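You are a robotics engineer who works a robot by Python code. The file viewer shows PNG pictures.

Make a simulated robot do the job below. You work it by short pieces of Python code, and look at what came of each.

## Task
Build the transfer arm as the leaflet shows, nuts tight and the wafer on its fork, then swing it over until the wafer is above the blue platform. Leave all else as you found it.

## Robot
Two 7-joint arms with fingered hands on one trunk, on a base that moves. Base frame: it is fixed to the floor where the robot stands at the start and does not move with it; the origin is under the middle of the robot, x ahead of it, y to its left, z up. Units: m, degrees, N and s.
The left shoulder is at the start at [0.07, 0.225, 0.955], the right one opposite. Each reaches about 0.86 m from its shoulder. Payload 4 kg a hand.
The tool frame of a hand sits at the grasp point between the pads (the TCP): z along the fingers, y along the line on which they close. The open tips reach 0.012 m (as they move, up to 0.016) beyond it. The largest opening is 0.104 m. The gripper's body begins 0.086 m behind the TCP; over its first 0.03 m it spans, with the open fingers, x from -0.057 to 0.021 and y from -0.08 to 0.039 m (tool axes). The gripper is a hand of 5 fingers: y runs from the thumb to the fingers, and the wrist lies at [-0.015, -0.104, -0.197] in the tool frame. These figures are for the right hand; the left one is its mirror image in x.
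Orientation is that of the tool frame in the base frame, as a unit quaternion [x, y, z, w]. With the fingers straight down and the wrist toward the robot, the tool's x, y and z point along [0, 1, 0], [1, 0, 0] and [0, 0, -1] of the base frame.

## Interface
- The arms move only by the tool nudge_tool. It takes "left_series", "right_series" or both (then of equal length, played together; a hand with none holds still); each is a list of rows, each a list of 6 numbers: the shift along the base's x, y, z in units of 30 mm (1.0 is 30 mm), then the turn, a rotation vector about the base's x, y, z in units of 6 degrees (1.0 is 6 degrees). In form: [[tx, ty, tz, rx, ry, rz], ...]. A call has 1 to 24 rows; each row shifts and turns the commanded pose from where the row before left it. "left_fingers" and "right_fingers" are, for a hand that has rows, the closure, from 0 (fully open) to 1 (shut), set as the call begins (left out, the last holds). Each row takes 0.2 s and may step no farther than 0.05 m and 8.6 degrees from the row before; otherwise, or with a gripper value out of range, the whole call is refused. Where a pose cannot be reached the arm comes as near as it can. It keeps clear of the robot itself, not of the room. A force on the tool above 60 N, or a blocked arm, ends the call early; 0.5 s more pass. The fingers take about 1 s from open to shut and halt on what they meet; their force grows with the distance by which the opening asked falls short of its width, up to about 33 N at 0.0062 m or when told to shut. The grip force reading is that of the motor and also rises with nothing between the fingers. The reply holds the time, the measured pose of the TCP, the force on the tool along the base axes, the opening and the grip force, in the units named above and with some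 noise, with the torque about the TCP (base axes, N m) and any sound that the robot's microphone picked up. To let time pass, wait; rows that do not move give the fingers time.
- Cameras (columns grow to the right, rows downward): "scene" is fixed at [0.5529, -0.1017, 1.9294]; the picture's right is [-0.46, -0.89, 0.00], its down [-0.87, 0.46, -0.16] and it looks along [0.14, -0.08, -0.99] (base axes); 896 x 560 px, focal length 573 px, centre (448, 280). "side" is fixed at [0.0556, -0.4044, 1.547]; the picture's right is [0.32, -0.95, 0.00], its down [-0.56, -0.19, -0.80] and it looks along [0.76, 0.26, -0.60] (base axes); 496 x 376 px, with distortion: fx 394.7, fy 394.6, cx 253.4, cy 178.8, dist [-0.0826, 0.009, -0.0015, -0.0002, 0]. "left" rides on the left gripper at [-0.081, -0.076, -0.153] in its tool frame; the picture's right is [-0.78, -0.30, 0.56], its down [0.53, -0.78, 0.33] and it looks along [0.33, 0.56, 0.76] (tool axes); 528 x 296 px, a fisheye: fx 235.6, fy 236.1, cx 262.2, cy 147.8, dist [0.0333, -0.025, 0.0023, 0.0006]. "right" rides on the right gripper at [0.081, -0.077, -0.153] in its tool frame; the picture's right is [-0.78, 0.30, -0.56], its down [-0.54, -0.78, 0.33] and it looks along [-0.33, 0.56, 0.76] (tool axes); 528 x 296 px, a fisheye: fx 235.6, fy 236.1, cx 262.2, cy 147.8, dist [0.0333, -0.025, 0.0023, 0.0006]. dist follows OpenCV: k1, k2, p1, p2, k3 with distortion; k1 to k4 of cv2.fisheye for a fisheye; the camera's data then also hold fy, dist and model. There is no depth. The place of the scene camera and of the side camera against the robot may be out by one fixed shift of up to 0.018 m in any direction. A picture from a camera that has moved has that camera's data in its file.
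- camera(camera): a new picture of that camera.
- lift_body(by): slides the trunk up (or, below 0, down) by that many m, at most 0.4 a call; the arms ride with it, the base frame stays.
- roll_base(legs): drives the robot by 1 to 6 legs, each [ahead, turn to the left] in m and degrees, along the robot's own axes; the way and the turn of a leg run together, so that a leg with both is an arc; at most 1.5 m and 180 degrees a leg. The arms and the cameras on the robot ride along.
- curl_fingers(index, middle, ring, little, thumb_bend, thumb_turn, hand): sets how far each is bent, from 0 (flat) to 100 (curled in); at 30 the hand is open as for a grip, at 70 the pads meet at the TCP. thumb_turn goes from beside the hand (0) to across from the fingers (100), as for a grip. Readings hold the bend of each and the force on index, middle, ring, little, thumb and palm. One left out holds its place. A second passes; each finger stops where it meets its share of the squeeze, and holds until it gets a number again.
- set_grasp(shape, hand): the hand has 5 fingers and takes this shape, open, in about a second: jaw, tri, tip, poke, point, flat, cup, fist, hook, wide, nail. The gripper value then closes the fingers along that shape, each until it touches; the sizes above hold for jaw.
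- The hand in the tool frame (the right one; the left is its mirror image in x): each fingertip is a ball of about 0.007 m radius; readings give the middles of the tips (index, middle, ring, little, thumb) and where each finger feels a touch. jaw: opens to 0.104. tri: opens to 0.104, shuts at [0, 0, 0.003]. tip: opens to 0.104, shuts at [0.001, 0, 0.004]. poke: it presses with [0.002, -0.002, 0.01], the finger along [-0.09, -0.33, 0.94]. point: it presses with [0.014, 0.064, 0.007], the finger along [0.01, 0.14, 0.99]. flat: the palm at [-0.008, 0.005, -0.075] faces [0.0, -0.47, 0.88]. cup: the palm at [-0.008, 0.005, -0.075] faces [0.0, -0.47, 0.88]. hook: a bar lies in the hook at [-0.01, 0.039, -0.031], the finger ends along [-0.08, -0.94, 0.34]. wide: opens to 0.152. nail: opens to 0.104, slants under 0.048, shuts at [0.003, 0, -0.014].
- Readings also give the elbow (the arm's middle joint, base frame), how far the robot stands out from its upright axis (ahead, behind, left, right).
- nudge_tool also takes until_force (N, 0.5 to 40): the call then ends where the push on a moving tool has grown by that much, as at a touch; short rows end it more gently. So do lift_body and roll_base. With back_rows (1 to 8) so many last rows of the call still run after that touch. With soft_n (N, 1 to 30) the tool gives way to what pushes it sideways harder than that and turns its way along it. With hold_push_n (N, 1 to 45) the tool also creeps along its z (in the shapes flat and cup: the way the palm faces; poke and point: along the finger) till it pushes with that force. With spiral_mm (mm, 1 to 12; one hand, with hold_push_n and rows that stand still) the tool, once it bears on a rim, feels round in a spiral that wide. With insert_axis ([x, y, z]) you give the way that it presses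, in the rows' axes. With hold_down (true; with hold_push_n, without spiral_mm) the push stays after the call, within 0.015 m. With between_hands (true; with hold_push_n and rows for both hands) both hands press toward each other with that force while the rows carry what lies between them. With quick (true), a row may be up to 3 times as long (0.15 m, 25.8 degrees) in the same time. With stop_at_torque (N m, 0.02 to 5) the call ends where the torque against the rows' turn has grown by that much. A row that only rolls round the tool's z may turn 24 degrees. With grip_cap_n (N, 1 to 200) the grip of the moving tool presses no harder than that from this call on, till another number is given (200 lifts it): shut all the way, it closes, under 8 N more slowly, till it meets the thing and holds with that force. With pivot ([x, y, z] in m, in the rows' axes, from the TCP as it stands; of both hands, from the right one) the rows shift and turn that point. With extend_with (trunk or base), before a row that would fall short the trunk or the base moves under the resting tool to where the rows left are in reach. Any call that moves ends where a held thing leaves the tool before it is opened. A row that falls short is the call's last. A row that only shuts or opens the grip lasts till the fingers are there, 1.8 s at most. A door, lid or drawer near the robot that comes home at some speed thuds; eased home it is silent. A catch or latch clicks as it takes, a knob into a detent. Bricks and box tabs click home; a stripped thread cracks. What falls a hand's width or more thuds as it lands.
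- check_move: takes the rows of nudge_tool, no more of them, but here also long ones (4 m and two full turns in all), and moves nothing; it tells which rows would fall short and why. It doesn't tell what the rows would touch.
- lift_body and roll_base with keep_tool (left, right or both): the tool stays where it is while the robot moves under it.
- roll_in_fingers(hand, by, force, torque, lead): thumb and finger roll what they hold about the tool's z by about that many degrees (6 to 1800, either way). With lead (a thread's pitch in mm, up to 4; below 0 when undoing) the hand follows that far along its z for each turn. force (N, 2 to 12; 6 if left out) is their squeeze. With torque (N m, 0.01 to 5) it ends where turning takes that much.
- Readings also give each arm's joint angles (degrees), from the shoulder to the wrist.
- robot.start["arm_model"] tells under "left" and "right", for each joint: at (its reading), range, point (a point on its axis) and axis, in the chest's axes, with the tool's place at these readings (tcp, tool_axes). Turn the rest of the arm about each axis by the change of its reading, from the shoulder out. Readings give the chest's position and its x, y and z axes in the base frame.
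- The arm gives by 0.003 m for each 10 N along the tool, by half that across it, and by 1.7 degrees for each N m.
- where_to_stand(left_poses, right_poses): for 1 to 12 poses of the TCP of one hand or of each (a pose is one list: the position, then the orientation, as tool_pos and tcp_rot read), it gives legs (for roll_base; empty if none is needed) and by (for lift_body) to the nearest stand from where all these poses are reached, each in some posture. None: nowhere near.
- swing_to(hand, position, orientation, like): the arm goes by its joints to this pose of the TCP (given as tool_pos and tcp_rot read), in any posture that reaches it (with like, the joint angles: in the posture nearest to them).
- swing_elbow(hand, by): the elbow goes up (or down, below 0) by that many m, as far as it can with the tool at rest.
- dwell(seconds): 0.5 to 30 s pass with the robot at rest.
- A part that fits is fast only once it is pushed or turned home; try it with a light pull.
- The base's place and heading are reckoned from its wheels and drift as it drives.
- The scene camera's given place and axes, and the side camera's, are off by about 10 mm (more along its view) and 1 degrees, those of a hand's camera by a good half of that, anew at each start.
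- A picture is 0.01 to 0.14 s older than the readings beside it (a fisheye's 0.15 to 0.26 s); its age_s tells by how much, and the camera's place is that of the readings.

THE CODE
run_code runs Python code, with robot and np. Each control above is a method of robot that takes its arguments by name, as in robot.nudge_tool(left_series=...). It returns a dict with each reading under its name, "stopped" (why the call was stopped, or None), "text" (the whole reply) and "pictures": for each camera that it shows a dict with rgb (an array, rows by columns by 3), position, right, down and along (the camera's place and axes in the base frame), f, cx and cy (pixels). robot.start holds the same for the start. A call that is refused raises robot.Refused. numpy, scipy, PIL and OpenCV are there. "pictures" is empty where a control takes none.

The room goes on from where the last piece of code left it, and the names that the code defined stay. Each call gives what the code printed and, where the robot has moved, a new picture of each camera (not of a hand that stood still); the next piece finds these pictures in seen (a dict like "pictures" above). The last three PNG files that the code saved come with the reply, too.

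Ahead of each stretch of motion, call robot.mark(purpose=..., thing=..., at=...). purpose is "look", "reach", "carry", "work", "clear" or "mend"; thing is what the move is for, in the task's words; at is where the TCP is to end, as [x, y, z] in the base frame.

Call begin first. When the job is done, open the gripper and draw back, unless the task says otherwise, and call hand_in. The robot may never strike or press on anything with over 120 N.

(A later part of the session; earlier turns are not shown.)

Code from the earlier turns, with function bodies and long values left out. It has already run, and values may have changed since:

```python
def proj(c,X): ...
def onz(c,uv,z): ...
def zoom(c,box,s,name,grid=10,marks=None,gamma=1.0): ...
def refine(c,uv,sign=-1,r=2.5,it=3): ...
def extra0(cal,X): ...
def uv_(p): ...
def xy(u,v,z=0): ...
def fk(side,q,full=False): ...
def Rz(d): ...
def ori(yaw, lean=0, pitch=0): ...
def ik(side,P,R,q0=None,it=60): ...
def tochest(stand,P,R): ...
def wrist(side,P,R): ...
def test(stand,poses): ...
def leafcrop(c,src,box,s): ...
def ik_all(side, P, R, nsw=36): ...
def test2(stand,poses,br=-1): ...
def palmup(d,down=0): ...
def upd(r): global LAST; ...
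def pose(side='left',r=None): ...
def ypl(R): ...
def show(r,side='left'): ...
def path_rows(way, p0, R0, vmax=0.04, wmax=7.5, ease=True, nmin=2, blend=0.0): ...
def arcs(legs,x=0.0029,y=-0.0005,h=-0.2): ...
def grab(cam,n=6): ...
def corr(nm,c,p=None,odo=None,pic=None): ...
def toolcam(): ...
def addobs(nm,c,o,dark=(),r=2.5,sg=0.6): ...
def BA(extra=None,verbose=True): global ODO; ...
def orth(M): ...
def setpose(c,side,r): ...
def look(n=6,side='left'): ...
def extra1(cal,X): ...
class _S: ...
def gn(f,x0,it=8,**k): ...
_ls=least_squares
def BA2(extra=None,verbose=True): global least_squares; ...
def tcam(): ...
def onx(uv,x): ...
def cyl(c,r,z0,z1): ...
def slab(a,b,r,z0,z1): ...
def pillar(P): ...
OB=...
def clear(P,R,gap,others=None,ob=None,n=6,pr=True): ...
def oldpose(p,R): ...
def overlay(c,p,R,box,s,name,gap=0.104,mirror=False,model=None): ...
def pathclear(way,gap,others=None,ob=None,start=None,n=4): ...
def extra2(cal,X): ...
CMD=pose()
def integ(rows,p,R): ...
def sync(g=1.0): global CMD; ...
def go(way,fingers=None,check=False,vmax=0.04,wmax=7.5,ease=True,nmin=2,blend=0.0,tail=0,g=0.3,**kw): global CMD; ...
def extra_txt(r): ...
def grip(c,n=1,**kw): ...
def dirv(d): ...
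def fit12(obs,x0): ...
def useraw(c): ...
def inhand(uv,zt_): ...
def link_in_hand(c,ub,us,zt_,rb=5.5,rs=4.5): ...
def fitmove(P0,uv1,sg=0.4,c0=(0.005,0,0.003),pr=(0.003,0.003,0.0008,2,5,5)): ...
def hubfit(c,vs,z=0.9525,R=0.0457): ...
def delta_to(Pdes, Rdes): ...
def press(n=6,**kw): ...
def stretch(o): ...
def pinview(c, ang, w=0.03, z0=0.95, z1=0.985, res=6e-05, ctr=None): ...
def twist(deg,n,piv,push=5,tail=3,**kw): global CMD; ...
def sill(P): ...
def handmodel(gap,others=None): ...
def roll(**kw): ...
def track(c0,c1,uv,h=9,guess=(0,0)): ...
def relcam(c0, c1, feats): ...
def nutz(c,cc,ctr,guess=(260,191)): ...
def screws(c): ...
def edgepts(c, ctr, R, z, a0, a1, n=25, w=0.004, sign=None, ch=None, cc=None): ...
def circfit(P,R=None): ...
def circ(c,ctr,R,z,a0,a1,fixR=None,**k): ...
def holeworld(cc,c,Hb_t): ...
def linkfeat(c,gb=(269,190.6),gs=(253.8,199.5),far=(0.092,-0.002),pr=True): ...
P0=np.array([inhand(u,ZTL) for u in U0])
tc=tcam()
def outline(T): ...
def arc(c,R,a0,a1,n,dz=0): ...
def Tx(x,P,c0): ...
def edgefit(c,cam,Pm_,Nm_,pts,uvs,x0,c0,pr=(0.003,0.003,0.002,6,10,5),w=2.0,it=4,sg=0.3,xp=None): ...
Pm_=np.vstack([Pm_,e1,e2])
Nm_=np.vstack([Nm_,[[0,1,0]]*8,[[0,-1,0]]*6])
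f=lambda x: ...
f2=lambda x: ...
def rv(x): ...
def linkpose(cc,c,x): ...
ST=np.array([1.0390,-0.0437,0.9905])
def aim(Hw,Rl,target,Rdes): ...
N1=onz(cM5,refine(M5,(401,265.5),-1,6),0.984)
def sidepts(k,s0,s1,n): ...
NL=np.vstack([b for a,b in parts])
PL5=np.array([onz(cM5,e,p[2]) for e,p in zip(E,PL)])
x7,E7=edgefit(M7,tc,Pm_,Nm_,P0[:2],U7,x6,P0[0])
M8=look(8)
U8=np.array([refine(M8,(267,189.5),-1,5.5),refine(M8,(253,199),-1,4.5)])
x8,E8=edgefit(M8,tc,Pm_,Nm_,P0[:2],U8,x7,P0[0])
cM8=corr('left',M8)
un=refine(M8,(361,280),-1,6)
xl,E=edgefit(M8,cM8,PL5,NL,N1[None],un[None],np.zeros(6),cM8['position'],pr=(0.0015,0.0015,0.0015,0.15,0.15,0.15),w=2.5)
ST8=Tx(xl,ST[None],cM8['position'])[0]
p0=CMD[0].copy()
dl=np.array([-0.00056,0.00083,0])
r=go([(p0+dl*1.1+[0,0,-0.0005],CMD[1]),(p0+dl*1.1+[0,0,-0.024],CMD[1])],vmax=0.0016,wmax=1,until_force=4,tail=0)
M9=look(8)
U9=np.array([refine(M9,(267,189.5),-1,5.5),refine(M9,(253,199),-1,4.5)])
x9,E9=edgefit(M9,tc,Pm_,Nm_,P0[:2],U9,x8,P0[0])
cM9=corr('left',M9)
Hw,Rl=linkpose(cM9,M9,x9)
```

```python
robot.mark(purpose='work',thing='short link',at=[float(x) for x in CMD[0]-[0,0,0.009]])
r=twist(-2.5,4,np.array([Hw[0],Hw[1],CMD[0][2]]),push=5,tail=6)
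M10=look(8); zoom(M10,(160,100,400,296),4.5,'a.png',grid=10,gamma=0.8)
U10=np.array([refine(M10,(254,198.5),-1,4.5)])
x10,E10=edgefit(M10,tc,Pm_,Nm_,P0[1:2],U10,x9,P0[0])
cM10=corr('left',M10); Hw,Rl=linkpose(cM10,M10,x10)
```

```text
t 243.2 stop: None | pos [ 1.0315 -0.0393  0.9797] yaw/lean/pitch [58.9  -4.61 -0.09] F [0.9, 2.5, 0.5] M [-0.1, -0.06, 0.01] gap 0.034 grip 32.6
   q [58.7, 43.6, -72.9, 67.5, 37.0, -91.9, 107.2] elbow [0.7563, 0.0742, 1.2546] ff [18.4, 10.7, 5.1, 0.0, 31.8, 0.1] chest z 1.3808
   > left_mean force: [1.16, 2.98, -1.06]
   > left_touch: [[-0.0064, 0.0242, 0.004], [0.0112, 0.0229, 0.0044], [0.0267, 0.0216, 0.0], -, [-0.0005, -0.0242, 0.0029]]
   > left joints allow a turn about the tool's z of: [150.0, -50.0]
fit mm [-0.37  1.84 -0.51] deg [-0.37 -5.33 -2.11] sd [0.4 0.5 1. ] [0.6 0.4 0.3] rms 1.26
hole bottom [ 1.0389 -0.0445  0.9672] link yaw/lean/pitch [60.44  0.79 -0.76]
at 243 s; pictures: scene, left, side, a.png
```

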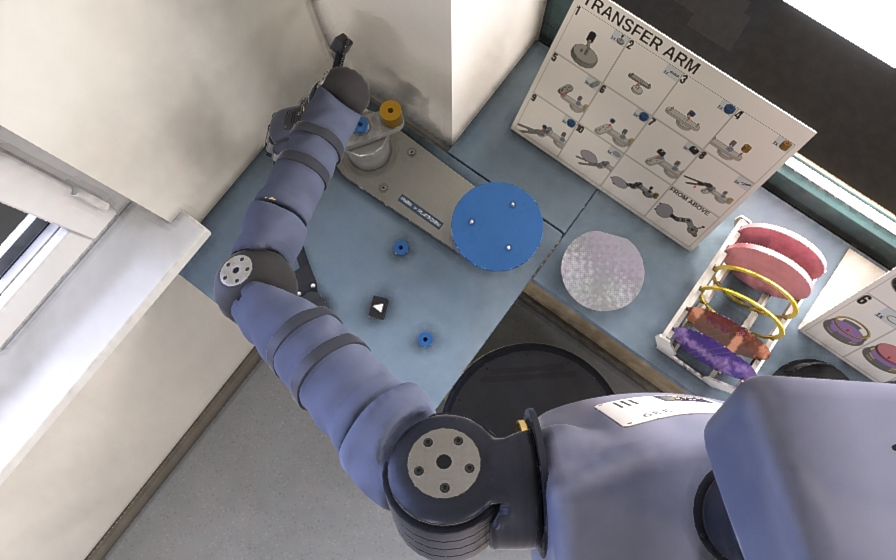

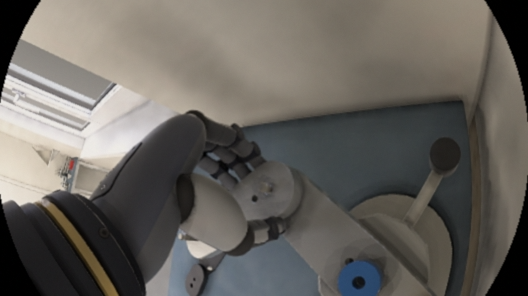

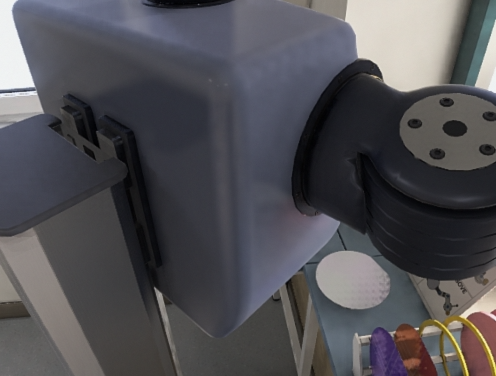

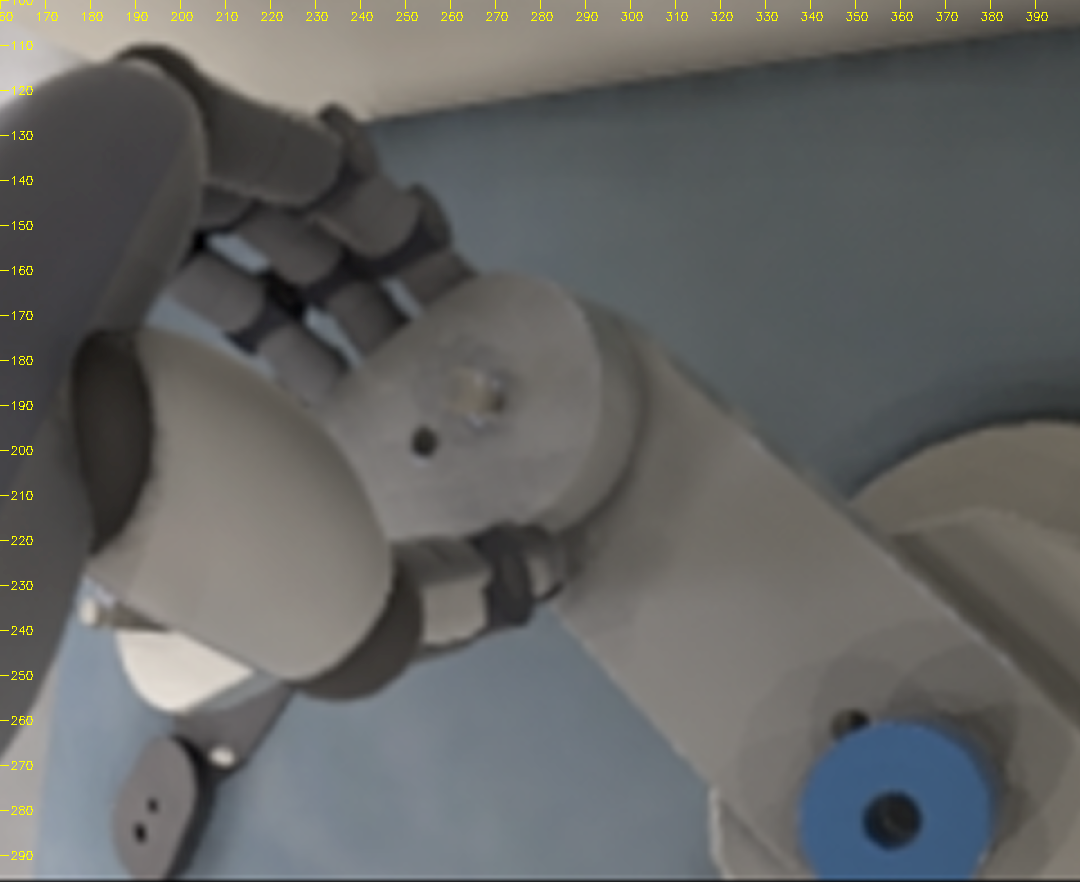

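```python
r=press(4,hold_push_n=7)
robot.mark(purpose='clear',thing='short link',at=[float(x) for x in CMD[0]+[0,0,0.04]])
r=grip(0.38,3)
M11=look(8); zoom(M11,(160,100,400,296),4.5,'a.png',grid=10,gamma=0.8)
U11=np.array([refine(M11,(254,198.5),-1,4.5)])
x11,E11=edgefit(M11,tc,Pm_,Nm_,P0[1:2],U11,x10,P0[0])
cM11=corr('left',M11); Hw,Rl=linkpose(cM11,M11,x11)
```

```text
t 244.2 stop: None | pos [ 1.0314 -0.0394  0.9795] yaw/lean/pitch [59.12 -4.61 -0.09] F [0.9, 3.9, 4.0] M [-0.09, 0.01, 0.04] gap 0.034 grip 33.2
   q [58.7, 43.5, -72.8, 67.3, 36.9, -91.9, 107.2] elbow [0.7551, 0.0728, 1.2546] ff [18.8, 11.2, 5.5, 0.0, 31.9, 0.0] chest z 1.3812
   > left_mean force: [1.34, 3.52, 3.45]
   > left_touch: [[-0.0073, 0.0238, 0.0039], [0.0108, 0.023, 0.0039], [0.0272, 0.0217, 0.0001], -, [-0.0007, -0.0243, 0.0036]]
   > left joints allow a turn about the tool's z of: [150.0, -50.0]
t 247.0 stop: None | pos [ 1.0322 -0.04    0.9806] yaw/lean/pitch [58.89 -4.78  0.1 ] F [-0.2, -0.1, -0.9] M [0.03, -0.03, 0.02] gap 0.0651 grip 0.1
   q [58.8, 43.5, -72.8, 67.4, 36.9, -92.0, 106.9] elbow [0.7551, 0.0728, 1.2546] ff [0.1, 0.0, 0.0, 0.1, 0.0, 0.0] chest z 1.3814
   tips [[-0.0059, 0.0399, 0.003], [0.0107, 0.039, 0.0039], [0.0268, 0.0398, -0.0002], [0.0422, 0.0417, -0.0119], [-0.0005, -0.041, 0.0032]]
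   > left_mean force: [-0.04, 0.4, -0.28]
   > left joints allow a turn about the tool's z of: [150.0, -50.0]
fit mm [ 0.67  2.82 -0.4 ] deg [-0.36 -7.5  -2.74] sd [0.3 0.5 0.8] [0.6 0.3 0.2] rms 1.4
hole bottom [ 1.0396 -0.0441  0.9681] link yaw/lean/pitch [61.04  2.8  -0.59]
at 247 s; pictures: scene, left, side, a.png
```

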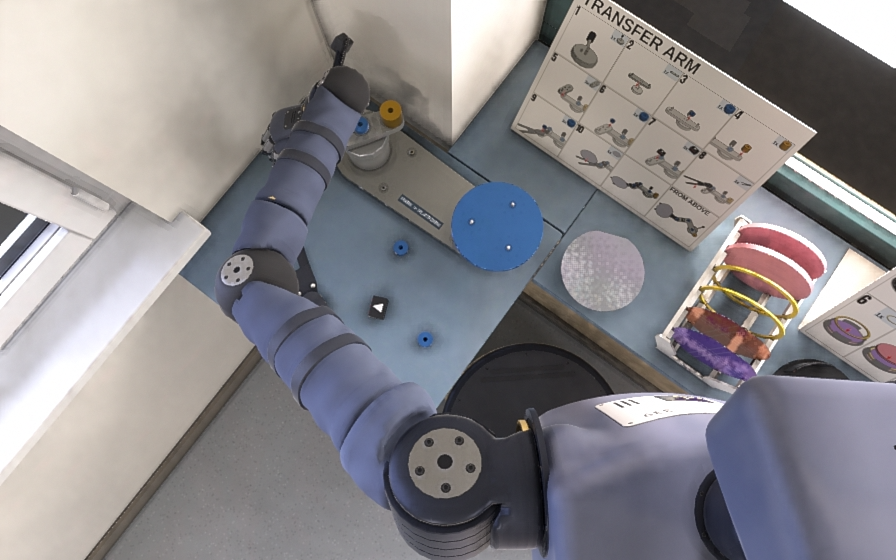

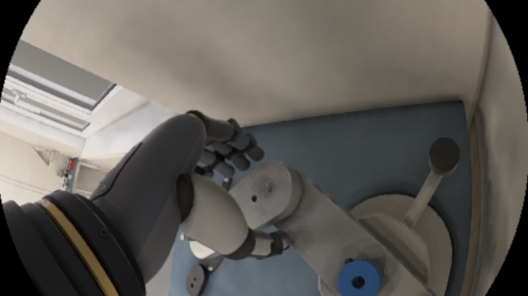

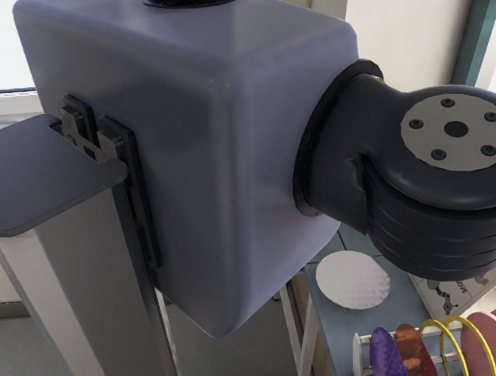

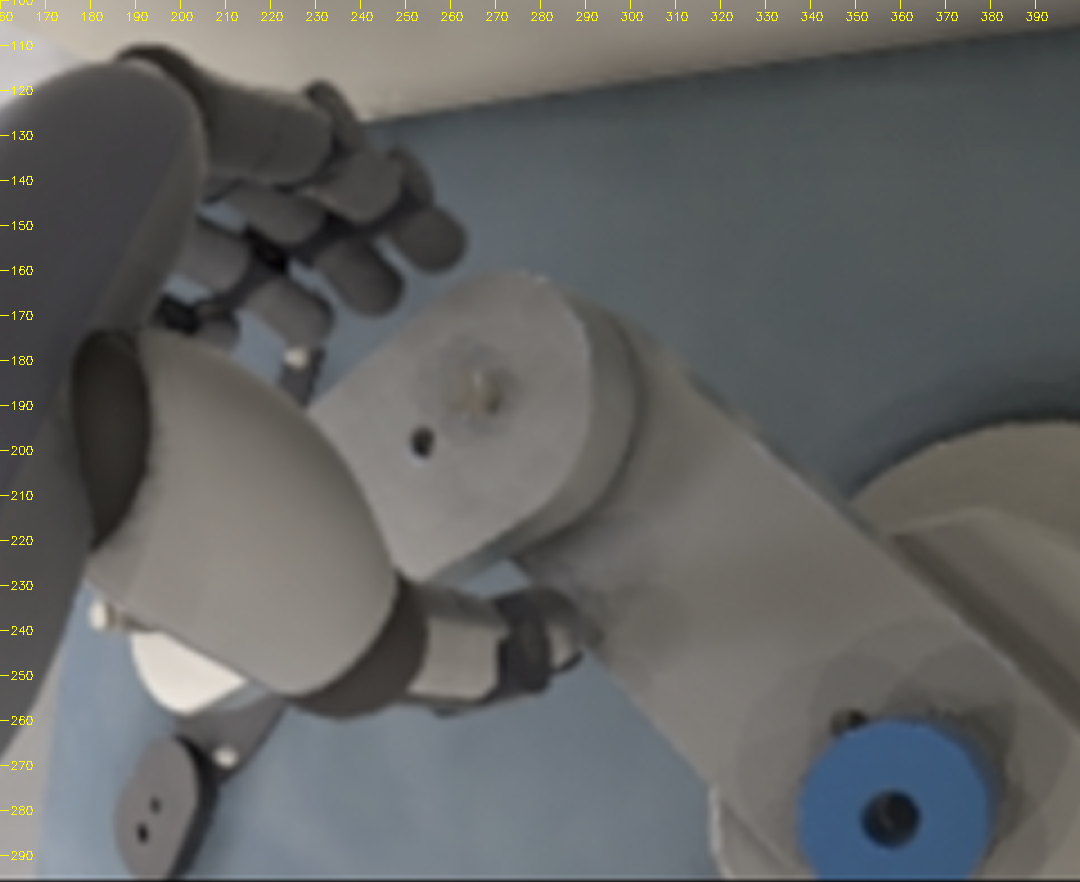

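```python
E1=np.array([1.0393,-0.0437]); A2=151.0; E2=E1+0.1*dirv(A2)[:2]
nB=np.array([0.8206,-0.1094])
print(E2)
```

```text
[0.95183803 0.00478096]
at 247 s; pictures: none, as the robot has not moved
```

```python
OB['L2']=slab(E1,E2,0.024,0.9675,0.9815); OB['L2stud']=cyl(E2,0.005,0.98,1.004); OB['L2pins']=cyl(E1+0.046*dirv(A2)[:2],0.013,0.98,0.993)
p,R=pose()
Pn=np.array([*nB,0.905]); Rn=ori(50)
way=[(p+[0,0,0.045],ori(58)),(np.array([0.93,-0.085,1.02]),ori(54)),(np.array([*nB,0.96]),Rn),(Pn,Rn)]
pathclear(way,0.065); clear([*nB,0.872],Rn,0.04,'tip'); clear([*E1,0.997],ori(55),0.03,'tip'); clear([*E1,0.997],ori(37),0.03,'tip')
go(way,check=True)
robot.mark(purpose='reach',thing='blue nut',at=[*map(float,nB),0.872])
r=go(way,vmax=0.04,blend=0.8,tail=0)
r=upd(robot.set_grasp(shape='tip',hand='left')); show(r)
N1p=look(8); cN=corr('left',N1p)
zoom(N1p,(160,100,400,296),4.5,'a.png',grid=10,gamma=0.8,marks=proj(cN,np.array([[*nB,0.874]])))
```

```text
[(8.8, 'L2', 'idxtip', [1.032, -0.04, 0.991]), (12.5, 'L1', 'thtip', [1.032, -0.04, 0.991]), (18.4, 'L2pins', 'midtip', [0.973, -0.066, 1.022]), (22.8, 'L2stud', 'ringtip', [0.964, -0.07, 1.022])]
[(4.0, 'table', 'idxtip'), (27.7, 'platform', 'cuff'), (29.4, 'plate', 'thtip'), (109.2, 'L2', 'midMCP'), (126.1, 'hub', 'idxMCP'), (130.4, 'L2stud', 'midMCP')]
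[(4.5, 'L2', 'idxtip'), (9.6, 'L1stud', 'thtip'), (18.5, 'L1', 'idxtip'), (28.4, 'L2pins', 'thtip'), (45.7, 'hub', 'thtip'), (57.4, 'pillar', 'cam')]
[(4.5, 'L2', 'idxtip'), (8.9, 'L1stud', 'thtip'), (18.5, 'L1', 'idxtip'), (21.7, 'L2pins', 'thtip'), (48.9, 'hub', 'thtip'), (64.3, 'nut1', 'thIP')]
10 rows: every row is in reach
left fingertips at the last pose, as now bent (base frame): [[0.851, -0.083, 0.898], [0.837, -0.073, 0.898], [0.826, -0.062, 0.902], [0.816, -0.051, 0.914], [0.794, -0.141, 0.899]]
t 249.5 stop: None | pos [ 0.819  -0.1106  0.904 ] yaw/lean/pitch [49.4   0.18  0.19] F [-0.1, -0.4, 0.6] M [-0.02, -0.01, 0.01] gap 0.065 grip 0.0
   q [40.4, 47.0, -81.1, 106.8, 23.8, -101.1, 137.5] elbow [0.705, 0.1104, 1.2009] ff [0.0, 0.0, 0.0, 0.0, 0.0, 0.0] chest z 1.3812
   meas-cmd mm [-1.6 -1.2 -1. ] deg [ 0.03 -0.25 -0.6 ]
   > left joints allow a turn about the tool's z of: [130.0, -50.0]
t 250.4 stop: None | pos [ 0.8185 -0.1101  0.904 ] yaw/lean/pitch [49.4   0.14  0.29] F [0.3, 0.2, -0.1] M [0.0, 0.0, -0.01] gap 0.1015 grip 0.1
   q [40.3, 47.1, -81.1, 106.9, 23.8, -101.1, 137.5] elbow [0.7058, 0.114, 1.2027] ff [0.0, 0.1, 0.0, 0.0, 0.1, 0.1] chest z 1.3811
at 250 s; pictures: scene, left, side, a.png
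```

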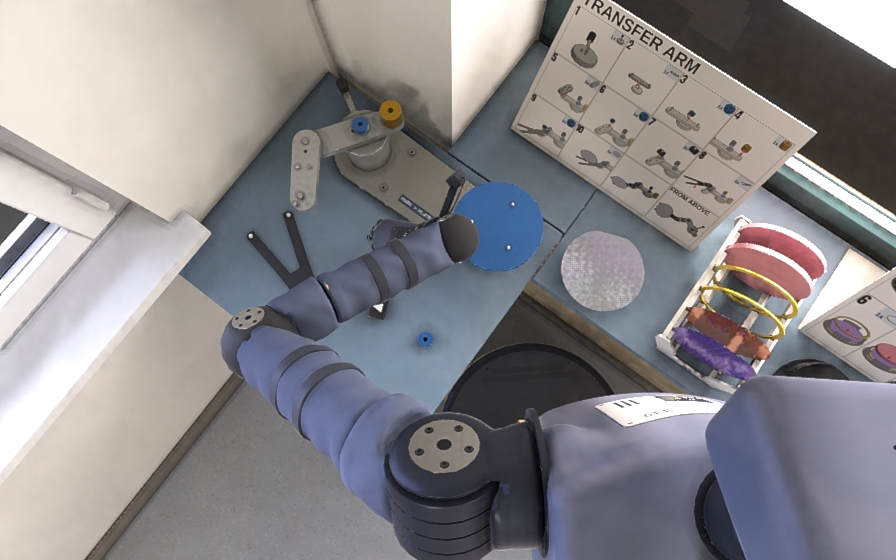

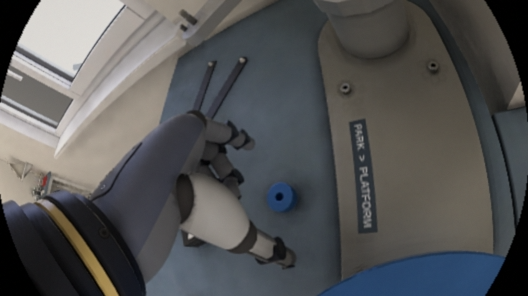

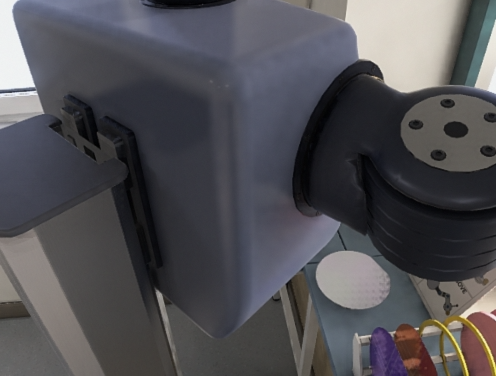

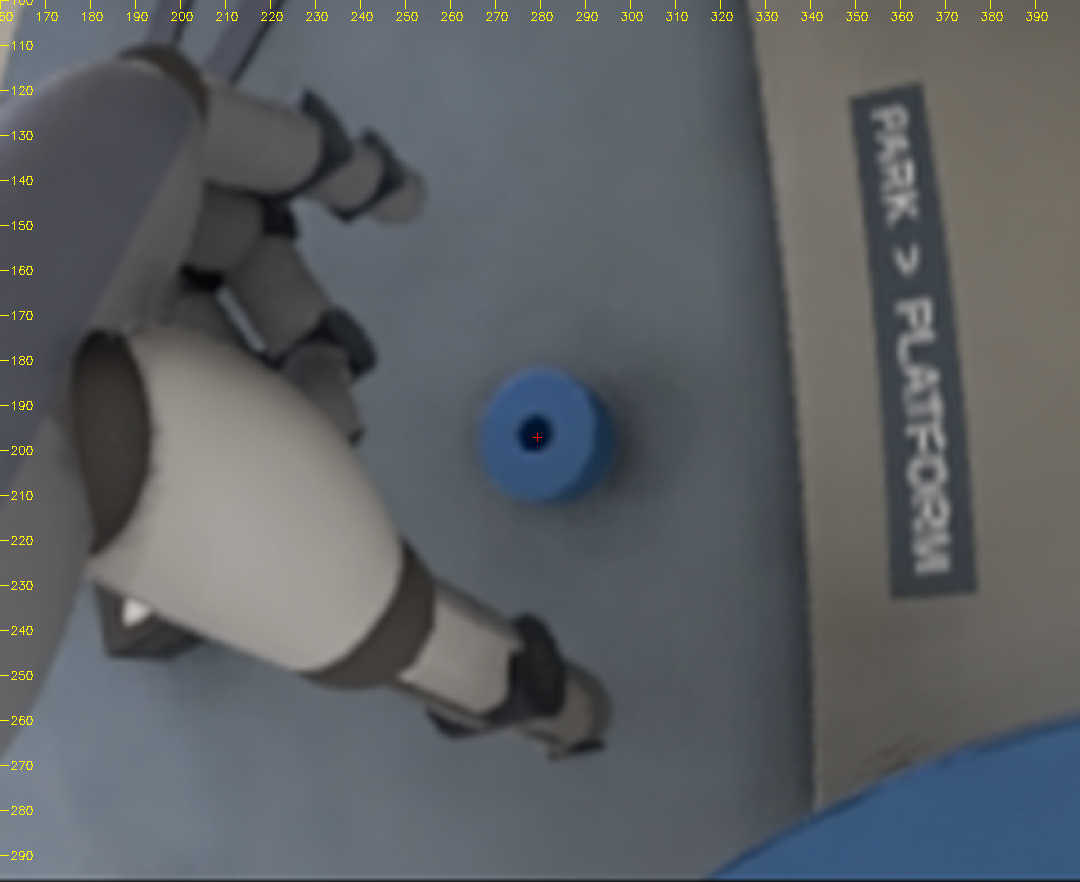

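```python
u=refine(N1p,(278.7,196.3),-1,5.5); Nw=onz(cN,u,0.874); print(u,Nw)
Pg=np.array([Nw[0],Nw[1],0.8725])-Rn@np.array([-0.0005,0,0])
t=delta_to(Pg,Rn)
r=go([(t[0]+[0,0,0.02],t[1]),t],fingers=0.6,vmax=0.009,tail=2)
N2p=look(6); c2=corr('left',N2p); u=refine(N2p,(260,191),-1,6); print(u,onz(c2,u,0.874),inhand(u,-0.0015))
zoom(N2p,(200,140,320,250),8,'a.png',grid=10,gamma=0.8)
```

```text
[278.87450224 196.35377033] [ 0.82102499 -0.10851901  0.874     ]
t 252.3 stop: None | pos [ 0.8208 -0.1083  0.8697] yaw/lean/pitch [ 5.012e+01  5.000e-02 -4.700e-01] F [-0.2, -0.4, -0.7] M [-0.01, 0.02, 0.01] gap 0.0426 grip 0.1
   q [38.1, 45.0, -81.3, 100.8, 22.3, -96.6, 137.7] elbow [0.7024, 0.1066, 1.1857] ff [0.1, 0.0, 0.0, 0.0, 0.1, 0.0] chest z 1.3811
   meas-cmd mm [-1.5 -0.4 -3.5] deg [-0.26  0.05 -0.3 ]
   > left_mean force: [-0.06, -0.12, -0.04]
   > left joints allow a turn about the tool's z of: [360.0, -60.0]
[259.02027599 193.79295437] [ 0.82001386 -0.10941157  0.874     ] [ 1.38461946e-03  6.09777235e-07 -1.50000000e-03]
at 252 s; pictures: scene, left, side, a.png
```

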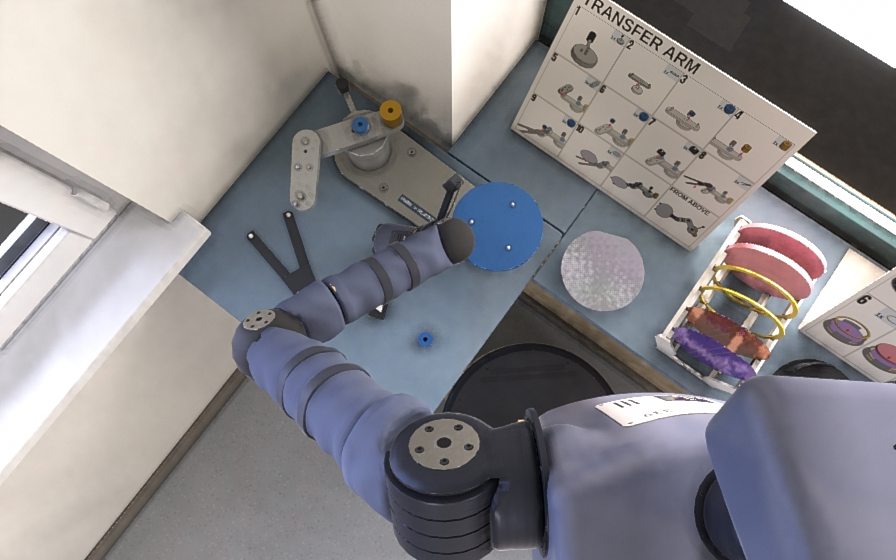

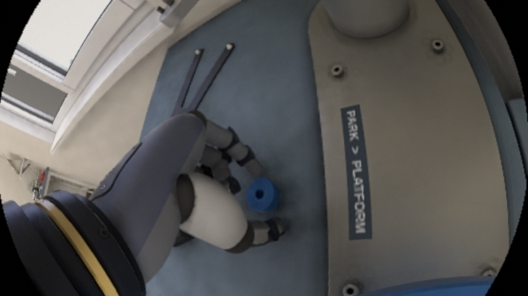

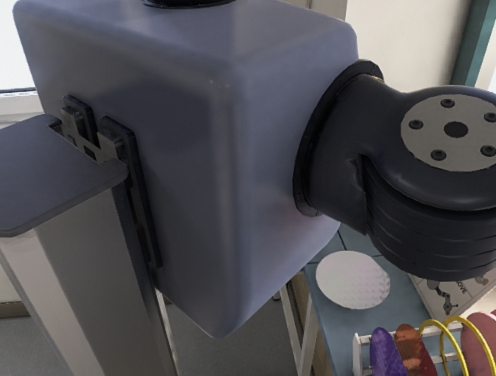

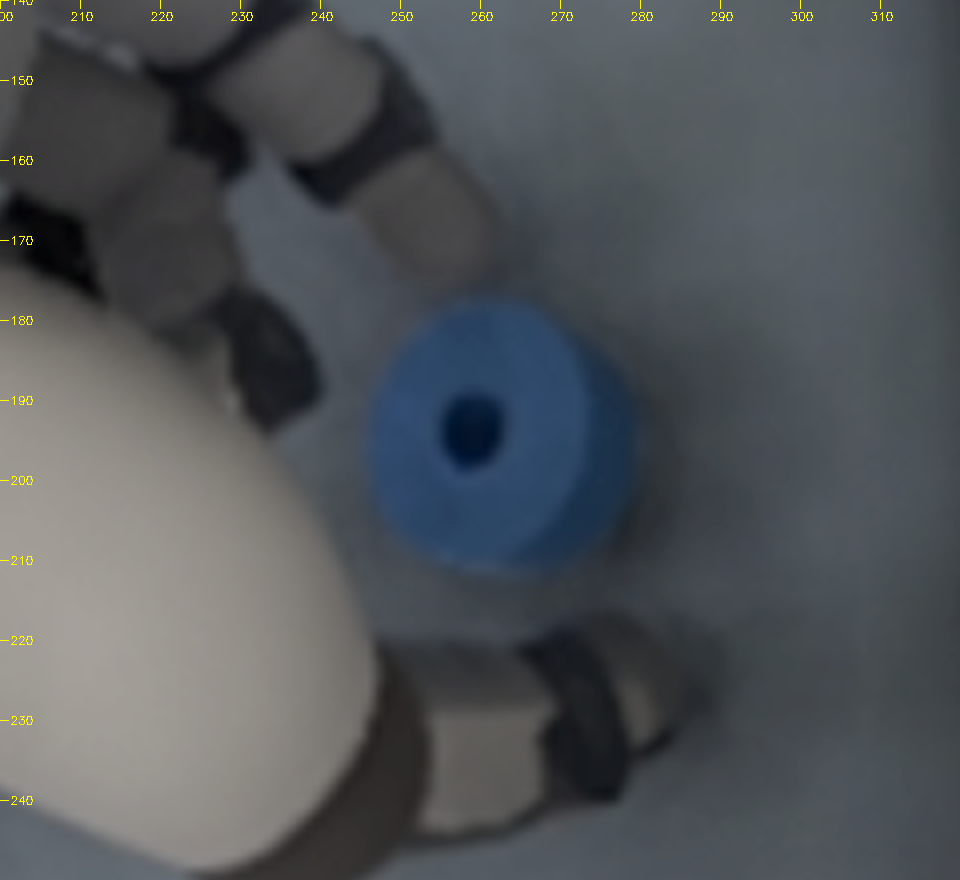

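```python
r=go([(CMD[0]+[0,0,0.0025],CMD[1])],fingers=1.0,nmin=1,ease=False,tail=4,grip_cap_n=8)
print(r['left_fingertips'],r['left_touch'])
N3p=look(8); c3=corr('left',N3p); u3=refine(N3p,(260,192),-1,6); p,R=pose(); zt=p[2]-0.874; print(u3,onz(c3,u3,0.874),inhand(u3,zt))
zoom(N3p,(200,140,320,250),8,'a.png',grid=10,gamma=0.8)
```

```text
t 253.7 stop: None | pos [ 0.8212 -0.1091  0.8732] yaw/lean/pitch [ 5.012e+01  5.000e-02 -4.700e-01] F [0.1, 0.2, 0.7] M [0.0, 0.0, -0.03] gap 0.0243 grip 7.5
   q [38.2, 45.1, -81.1, 101.3, 22.5, -97.1, 137.7] elbow [0.7028, 0.1078, 1.1907] ff [2.9, 0.1, 0.1, 0.0, 3.1, 0.0] chest z 1.3812
   meas-cmd mm [-0.6 -1.1 -1.5] deg [-0.18  0.03 -0.21]
   > left_mean force: [-0.15, -0.29, 0.03]
   > left_touch: [[0.0006, 0.0135, 0.0037], -, -, -, [-0.0004, -0.0142, 0.0032]]
   > left joints allow a turn about the tool's z of: [360.0, -60.0]
[[-0.0007, 0.0189, 0.0043], [0.0079, -0.0037, -0.0477], [0.0258, -0.0071, -0.0572], [0.0361, -0.0082, -0.0627], [-0.0005, -0.0202, 0.0026]] [[0.0006, 0.0135, 0.0037], None, None, None, [-0.0004, -0.0142, 0.0032]]
[260.34916589 193.7557856 ] [ 0.82061005 -0.10892468  0.874     ] [ 0.00056364 -0.00025104 -0.0008    ]
at 254 s; pictures: scene, left, side, a.png
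```

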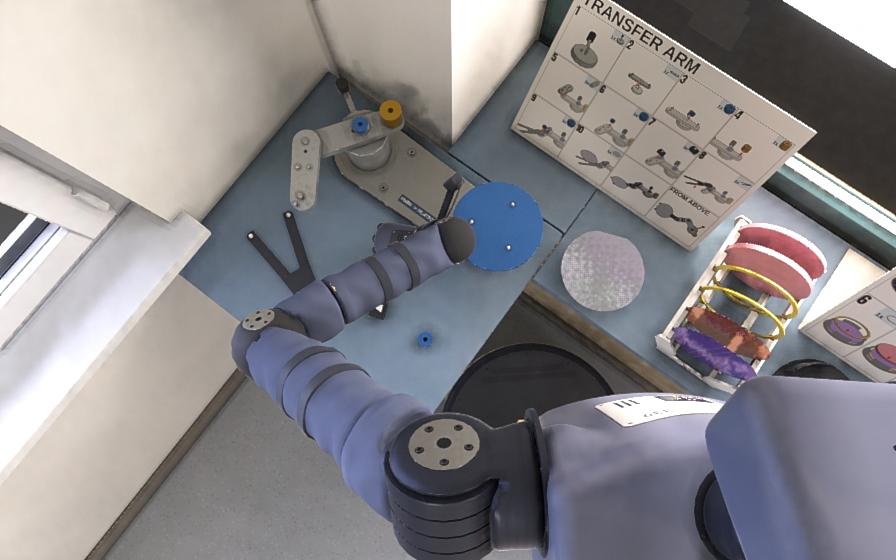

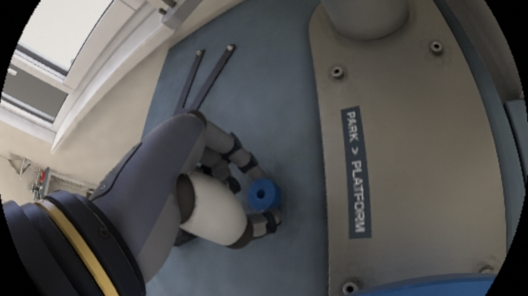

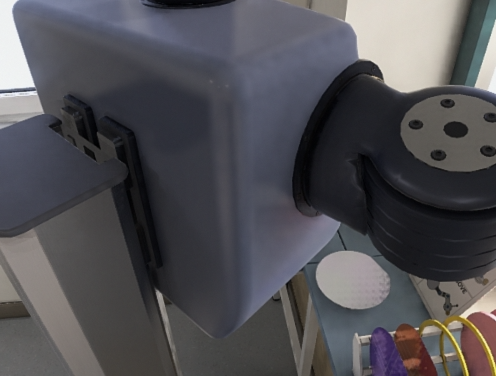

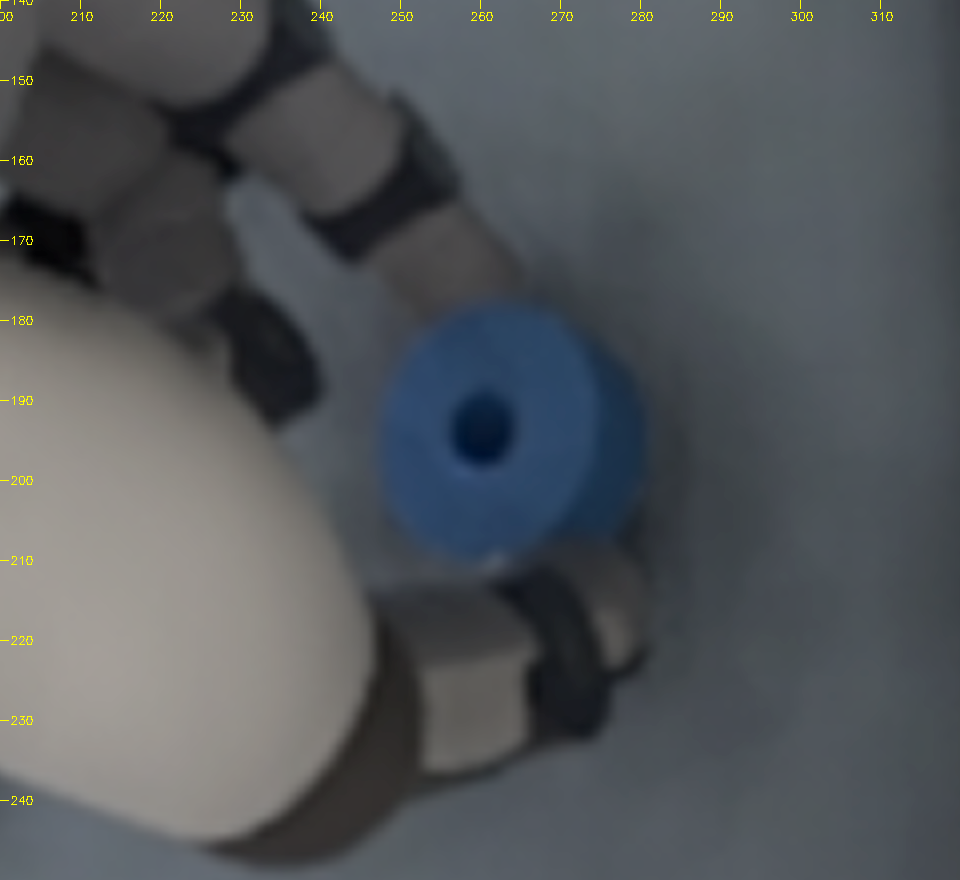

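```python
NT=inhand(u3,zt); NBt=NT+[0,0,0.0165]
p,R=pose(); Rs_=ori(55)
Ph=np.array([*E1,0.9905+0.007])-Rs_@NBt
way=[(p+[0,0,0.07],R),(np.array([0.91,-0.09,1.025]),ori(52)),(Ph+[-0.02,-0.005,0.008],Rs_),(Ph,Rs_)]
pathclear(way,0.028,'tip')
robot.mark(purpose='carry',thing='blue nut',at=[float(x) for x in Ph-[0,0,0.011]])
r=go(way,vmax=0.035,blend=0.8,tail=3)
N4p=look(8); c4=corr('left',N4p); u4=refine(N4p,u3,-1,6); print(u4)
Hw,_=holeworld(c4,N4p,inhand(u4,zt)+[0,0,0.0165]); print('nut bottom',Hw)
zoom(N4p,(200,130,380,296),6,'a.png',grid=10,gamma=0.8,marks=proj(c4,arc([*E1,0.982],0.024,-120,60,13)[0]))
```

```text
[(14.8, 'table', 'idxtip', [0.821, -0.109, 0.883]), (16.4, 'L1stud', 'idxtip', [1.031, -0.046, 1.017]), (19.4, 'L2pins', 'idxtip', [0.995, -0.058, 1.022]), (20.7, 'L2', 'idxtip', [1.04, -0.044, 1.013])]
t 256.6 stop: None | pos [ 1.0397 -0.0448  1.0127] yaw/lean/pitch [54.98 -0.29  0.15] F [-0.3, 0.4, 0.4] M [-0.01, 0.04, -0.02] gap 0.0252 grip 8.3
   q [59.7, 47.4, -71.5, 74.5, 35.8, -90.8, 106.7] elbow [0.753, 0.0935, 1.2668] ff [7.2, 0.0, 0.1, 0.0, 7.2, 0.1] chest z 1.3817
   meas-cmd mm [-0.2 -1.  -0.5] deg [ 0.29  0.15 -0.02]
   > left_mean force: [0.16, 0.2, -0.12]
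   > left_touch: [[-0.0001, 0.014, 0.0038], -, -, -, [0.0, -0.0136, 0.0027]]
   > left joints allow a turn about the tool's z of: [160.0, -60.0]
[259.86949098 193.13609166]
nut bottom [ 1.03927188 -0.04387447  0.99700551]
at 257 s; pictures: scene, left, side, a.png
```

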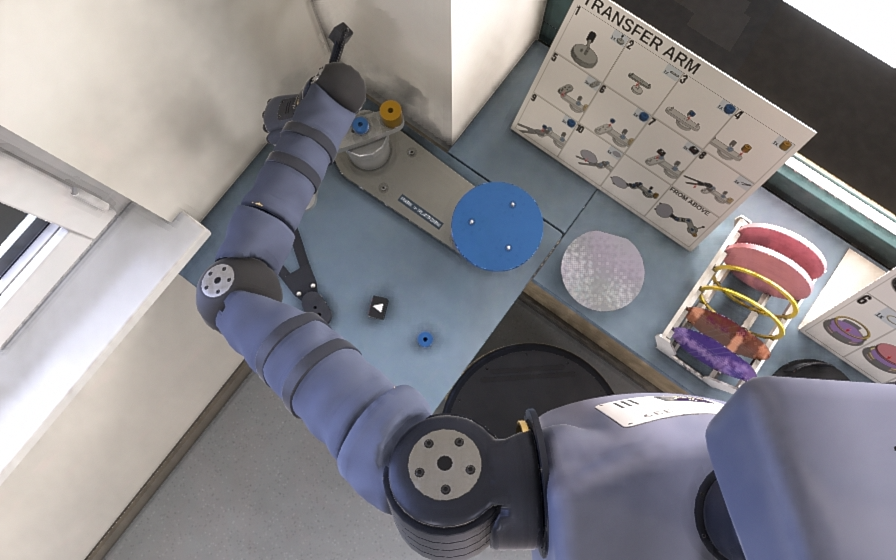

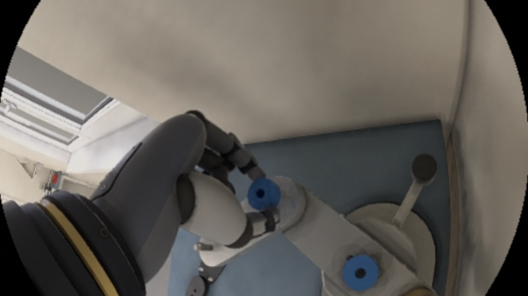

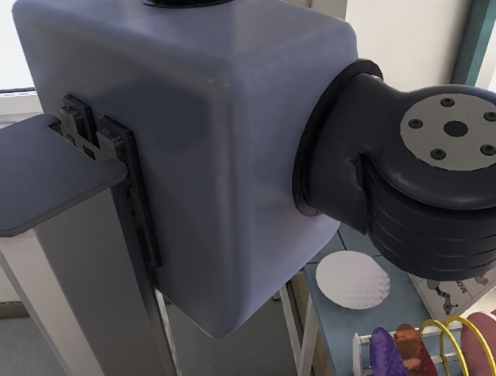

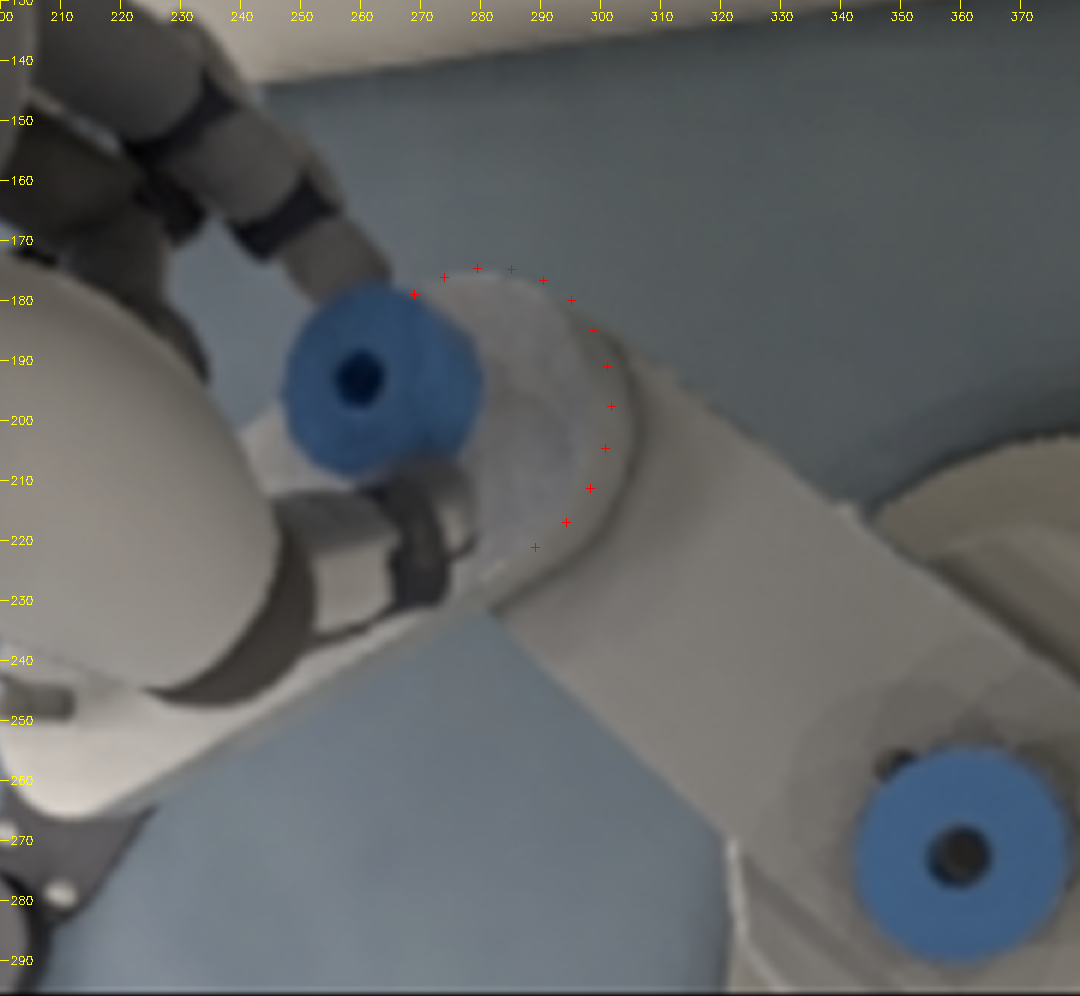

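```python
def studin(c,cc,g):
    un=refine(c,g,-1,6); k=np.r_[10:18,20:len(PL5)]
    d=onz(cc,un,0.984)-N1
    xl,E=edgefit(c,cc,PL5[k],NL[k],N1[None],un[None],np.r_[d,0,0,0],cc['position'],pr=(0.002,0.002,0.002,0.15,0.15,0.15),w=2.5)
    return xl
xl=studin(N4p,c4,(360,272.5))
STn=np.array([1.0389,-0.0432,0.9905]); S4=Tx(xl,STn[None],c4['position'])[0]; print('stud',S4,'nut',Hw)
P=edgepts(N4p,S4-[0.002,0,0],0.024,0.9835,-120,50,n=18,cc=c4,w=0.003)
f2=lambda x:(np.linalg.norm(P-x[:2],axis=1)-0.024)*1000
s2=_ls(f2,S4[:2],x_scale=1e-3,loss='soft_l1',f_scale=0.2); print(np.round(s2.x,4),np.round(f2(s2.x),1))
zoom(N4p,(200,130,380,296),6,'a.png',grid=10,gamma=0.8,marks=np.vstack([proj(c4,Tx(xl,PL5,c4['position'])),proj(c4,np.c_[P,np.full(len(P),0.9835)])]))
```

```text
fit mm [-1.47  0.51  1.15] deg [0.03 0.03 0.02] sd [0.5 0.5 0.9] [0.1 0.1 0.1] rms 0.45
stud [ 1.03728644 -0.04261328  0.99171964] nut [ 1.03927188 -0.04387447  0.99700551]
[ 1.0371 -0.043 ] [ 2.9  2.6 -0.2  0.6  0.  -3.1 -3.7  0.5 -0.5 -0.6 -0.2  0.2  0.5  0.3
  0.6  0.8 -3.4 -0.2]
at 257 s; pictures: a.png
```

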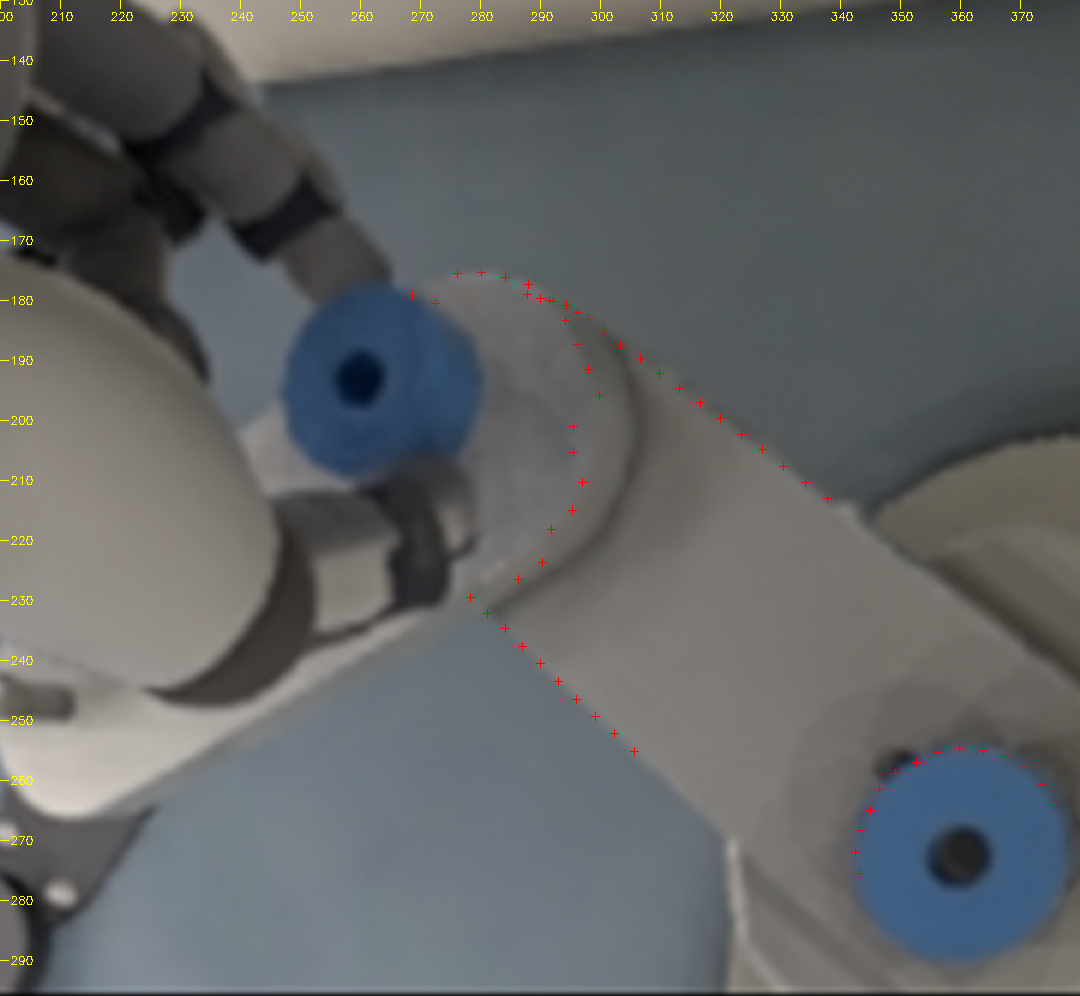

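```python
d=np.array([1.0372,-0.0427,0])-Hw*[1,1,0]; p0=CMD[0].copy()
r=go([(p0+d+[0,0,-0.002],CMD[1]),(p0+d+[0,0,-0.014],CMD[1])],vmax=0.0016,until_force=2.5)
N5p=look(8); c5=corr('left',N5p); u5=refine(N5p,u4,-1,6); print(u5)
Hw,_=holeworld(c5,N5p,inhand(u5,zt)+[0,0,0.0165]); print('nut bottom',Hw)
un=proj(c5,N1[None])[0]; xl=studin(N5p,c5,un+[-1,0]); S5=Tx(xl,STn[None],c5['position'])[0]; print('stud',S5)
zoom(N5p,(200,130,380,296),6,'a.png',grid=10,gamma=0.8)
```

```text
t 259.2 stop: stopped in row 10 (left hand): the force on the tool changed by as much as was asked; the commanded pose now lies on the row's line, as far along as the tool got | pos [ 1.038  -0.0434  1.0032] yaw/lean/pitch [54.83 -0.21  0.29] F [1.0, -0.9, 0.9] M [0.01, -0.03, -0.03] gap 0.0252 grip 8.3
   q [58.5, 47.4, -71.4, 74.5, 35.3, -89.9, 107.3] elbow [0.7516, 0.0939, 1.2637] ff [7.7, 0.1, 0.1, 0.0, 7.4, 0.0] chest z 1.3816
   meas-cmd mm [ 0.2 -0.5  4.2] deg [ 0.28 -0.04 -0.16]
   > left_touch: [[-0.0002, 0.0142, 0.0039], -, -, -, [-0.001, -0.0132, 0.0033]]
   > left joints allow a turn about the tool's z of: [160.0, -60.0]
[260.1056228  192.77335576]
nut bottom [ 1.03797747 -0.04249236  0.98750543]
fit mm [-0.66 -0.05  2.16] deg [0.03 0.05 0.06] sd [0.5 0.5 0.9] [0.1 0.2 0.1] rms 0.65
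stud [ 1.03798927 -0.04317471  0.9927404 ]
at 259 s; pictures: scene, left, side, a.png
```

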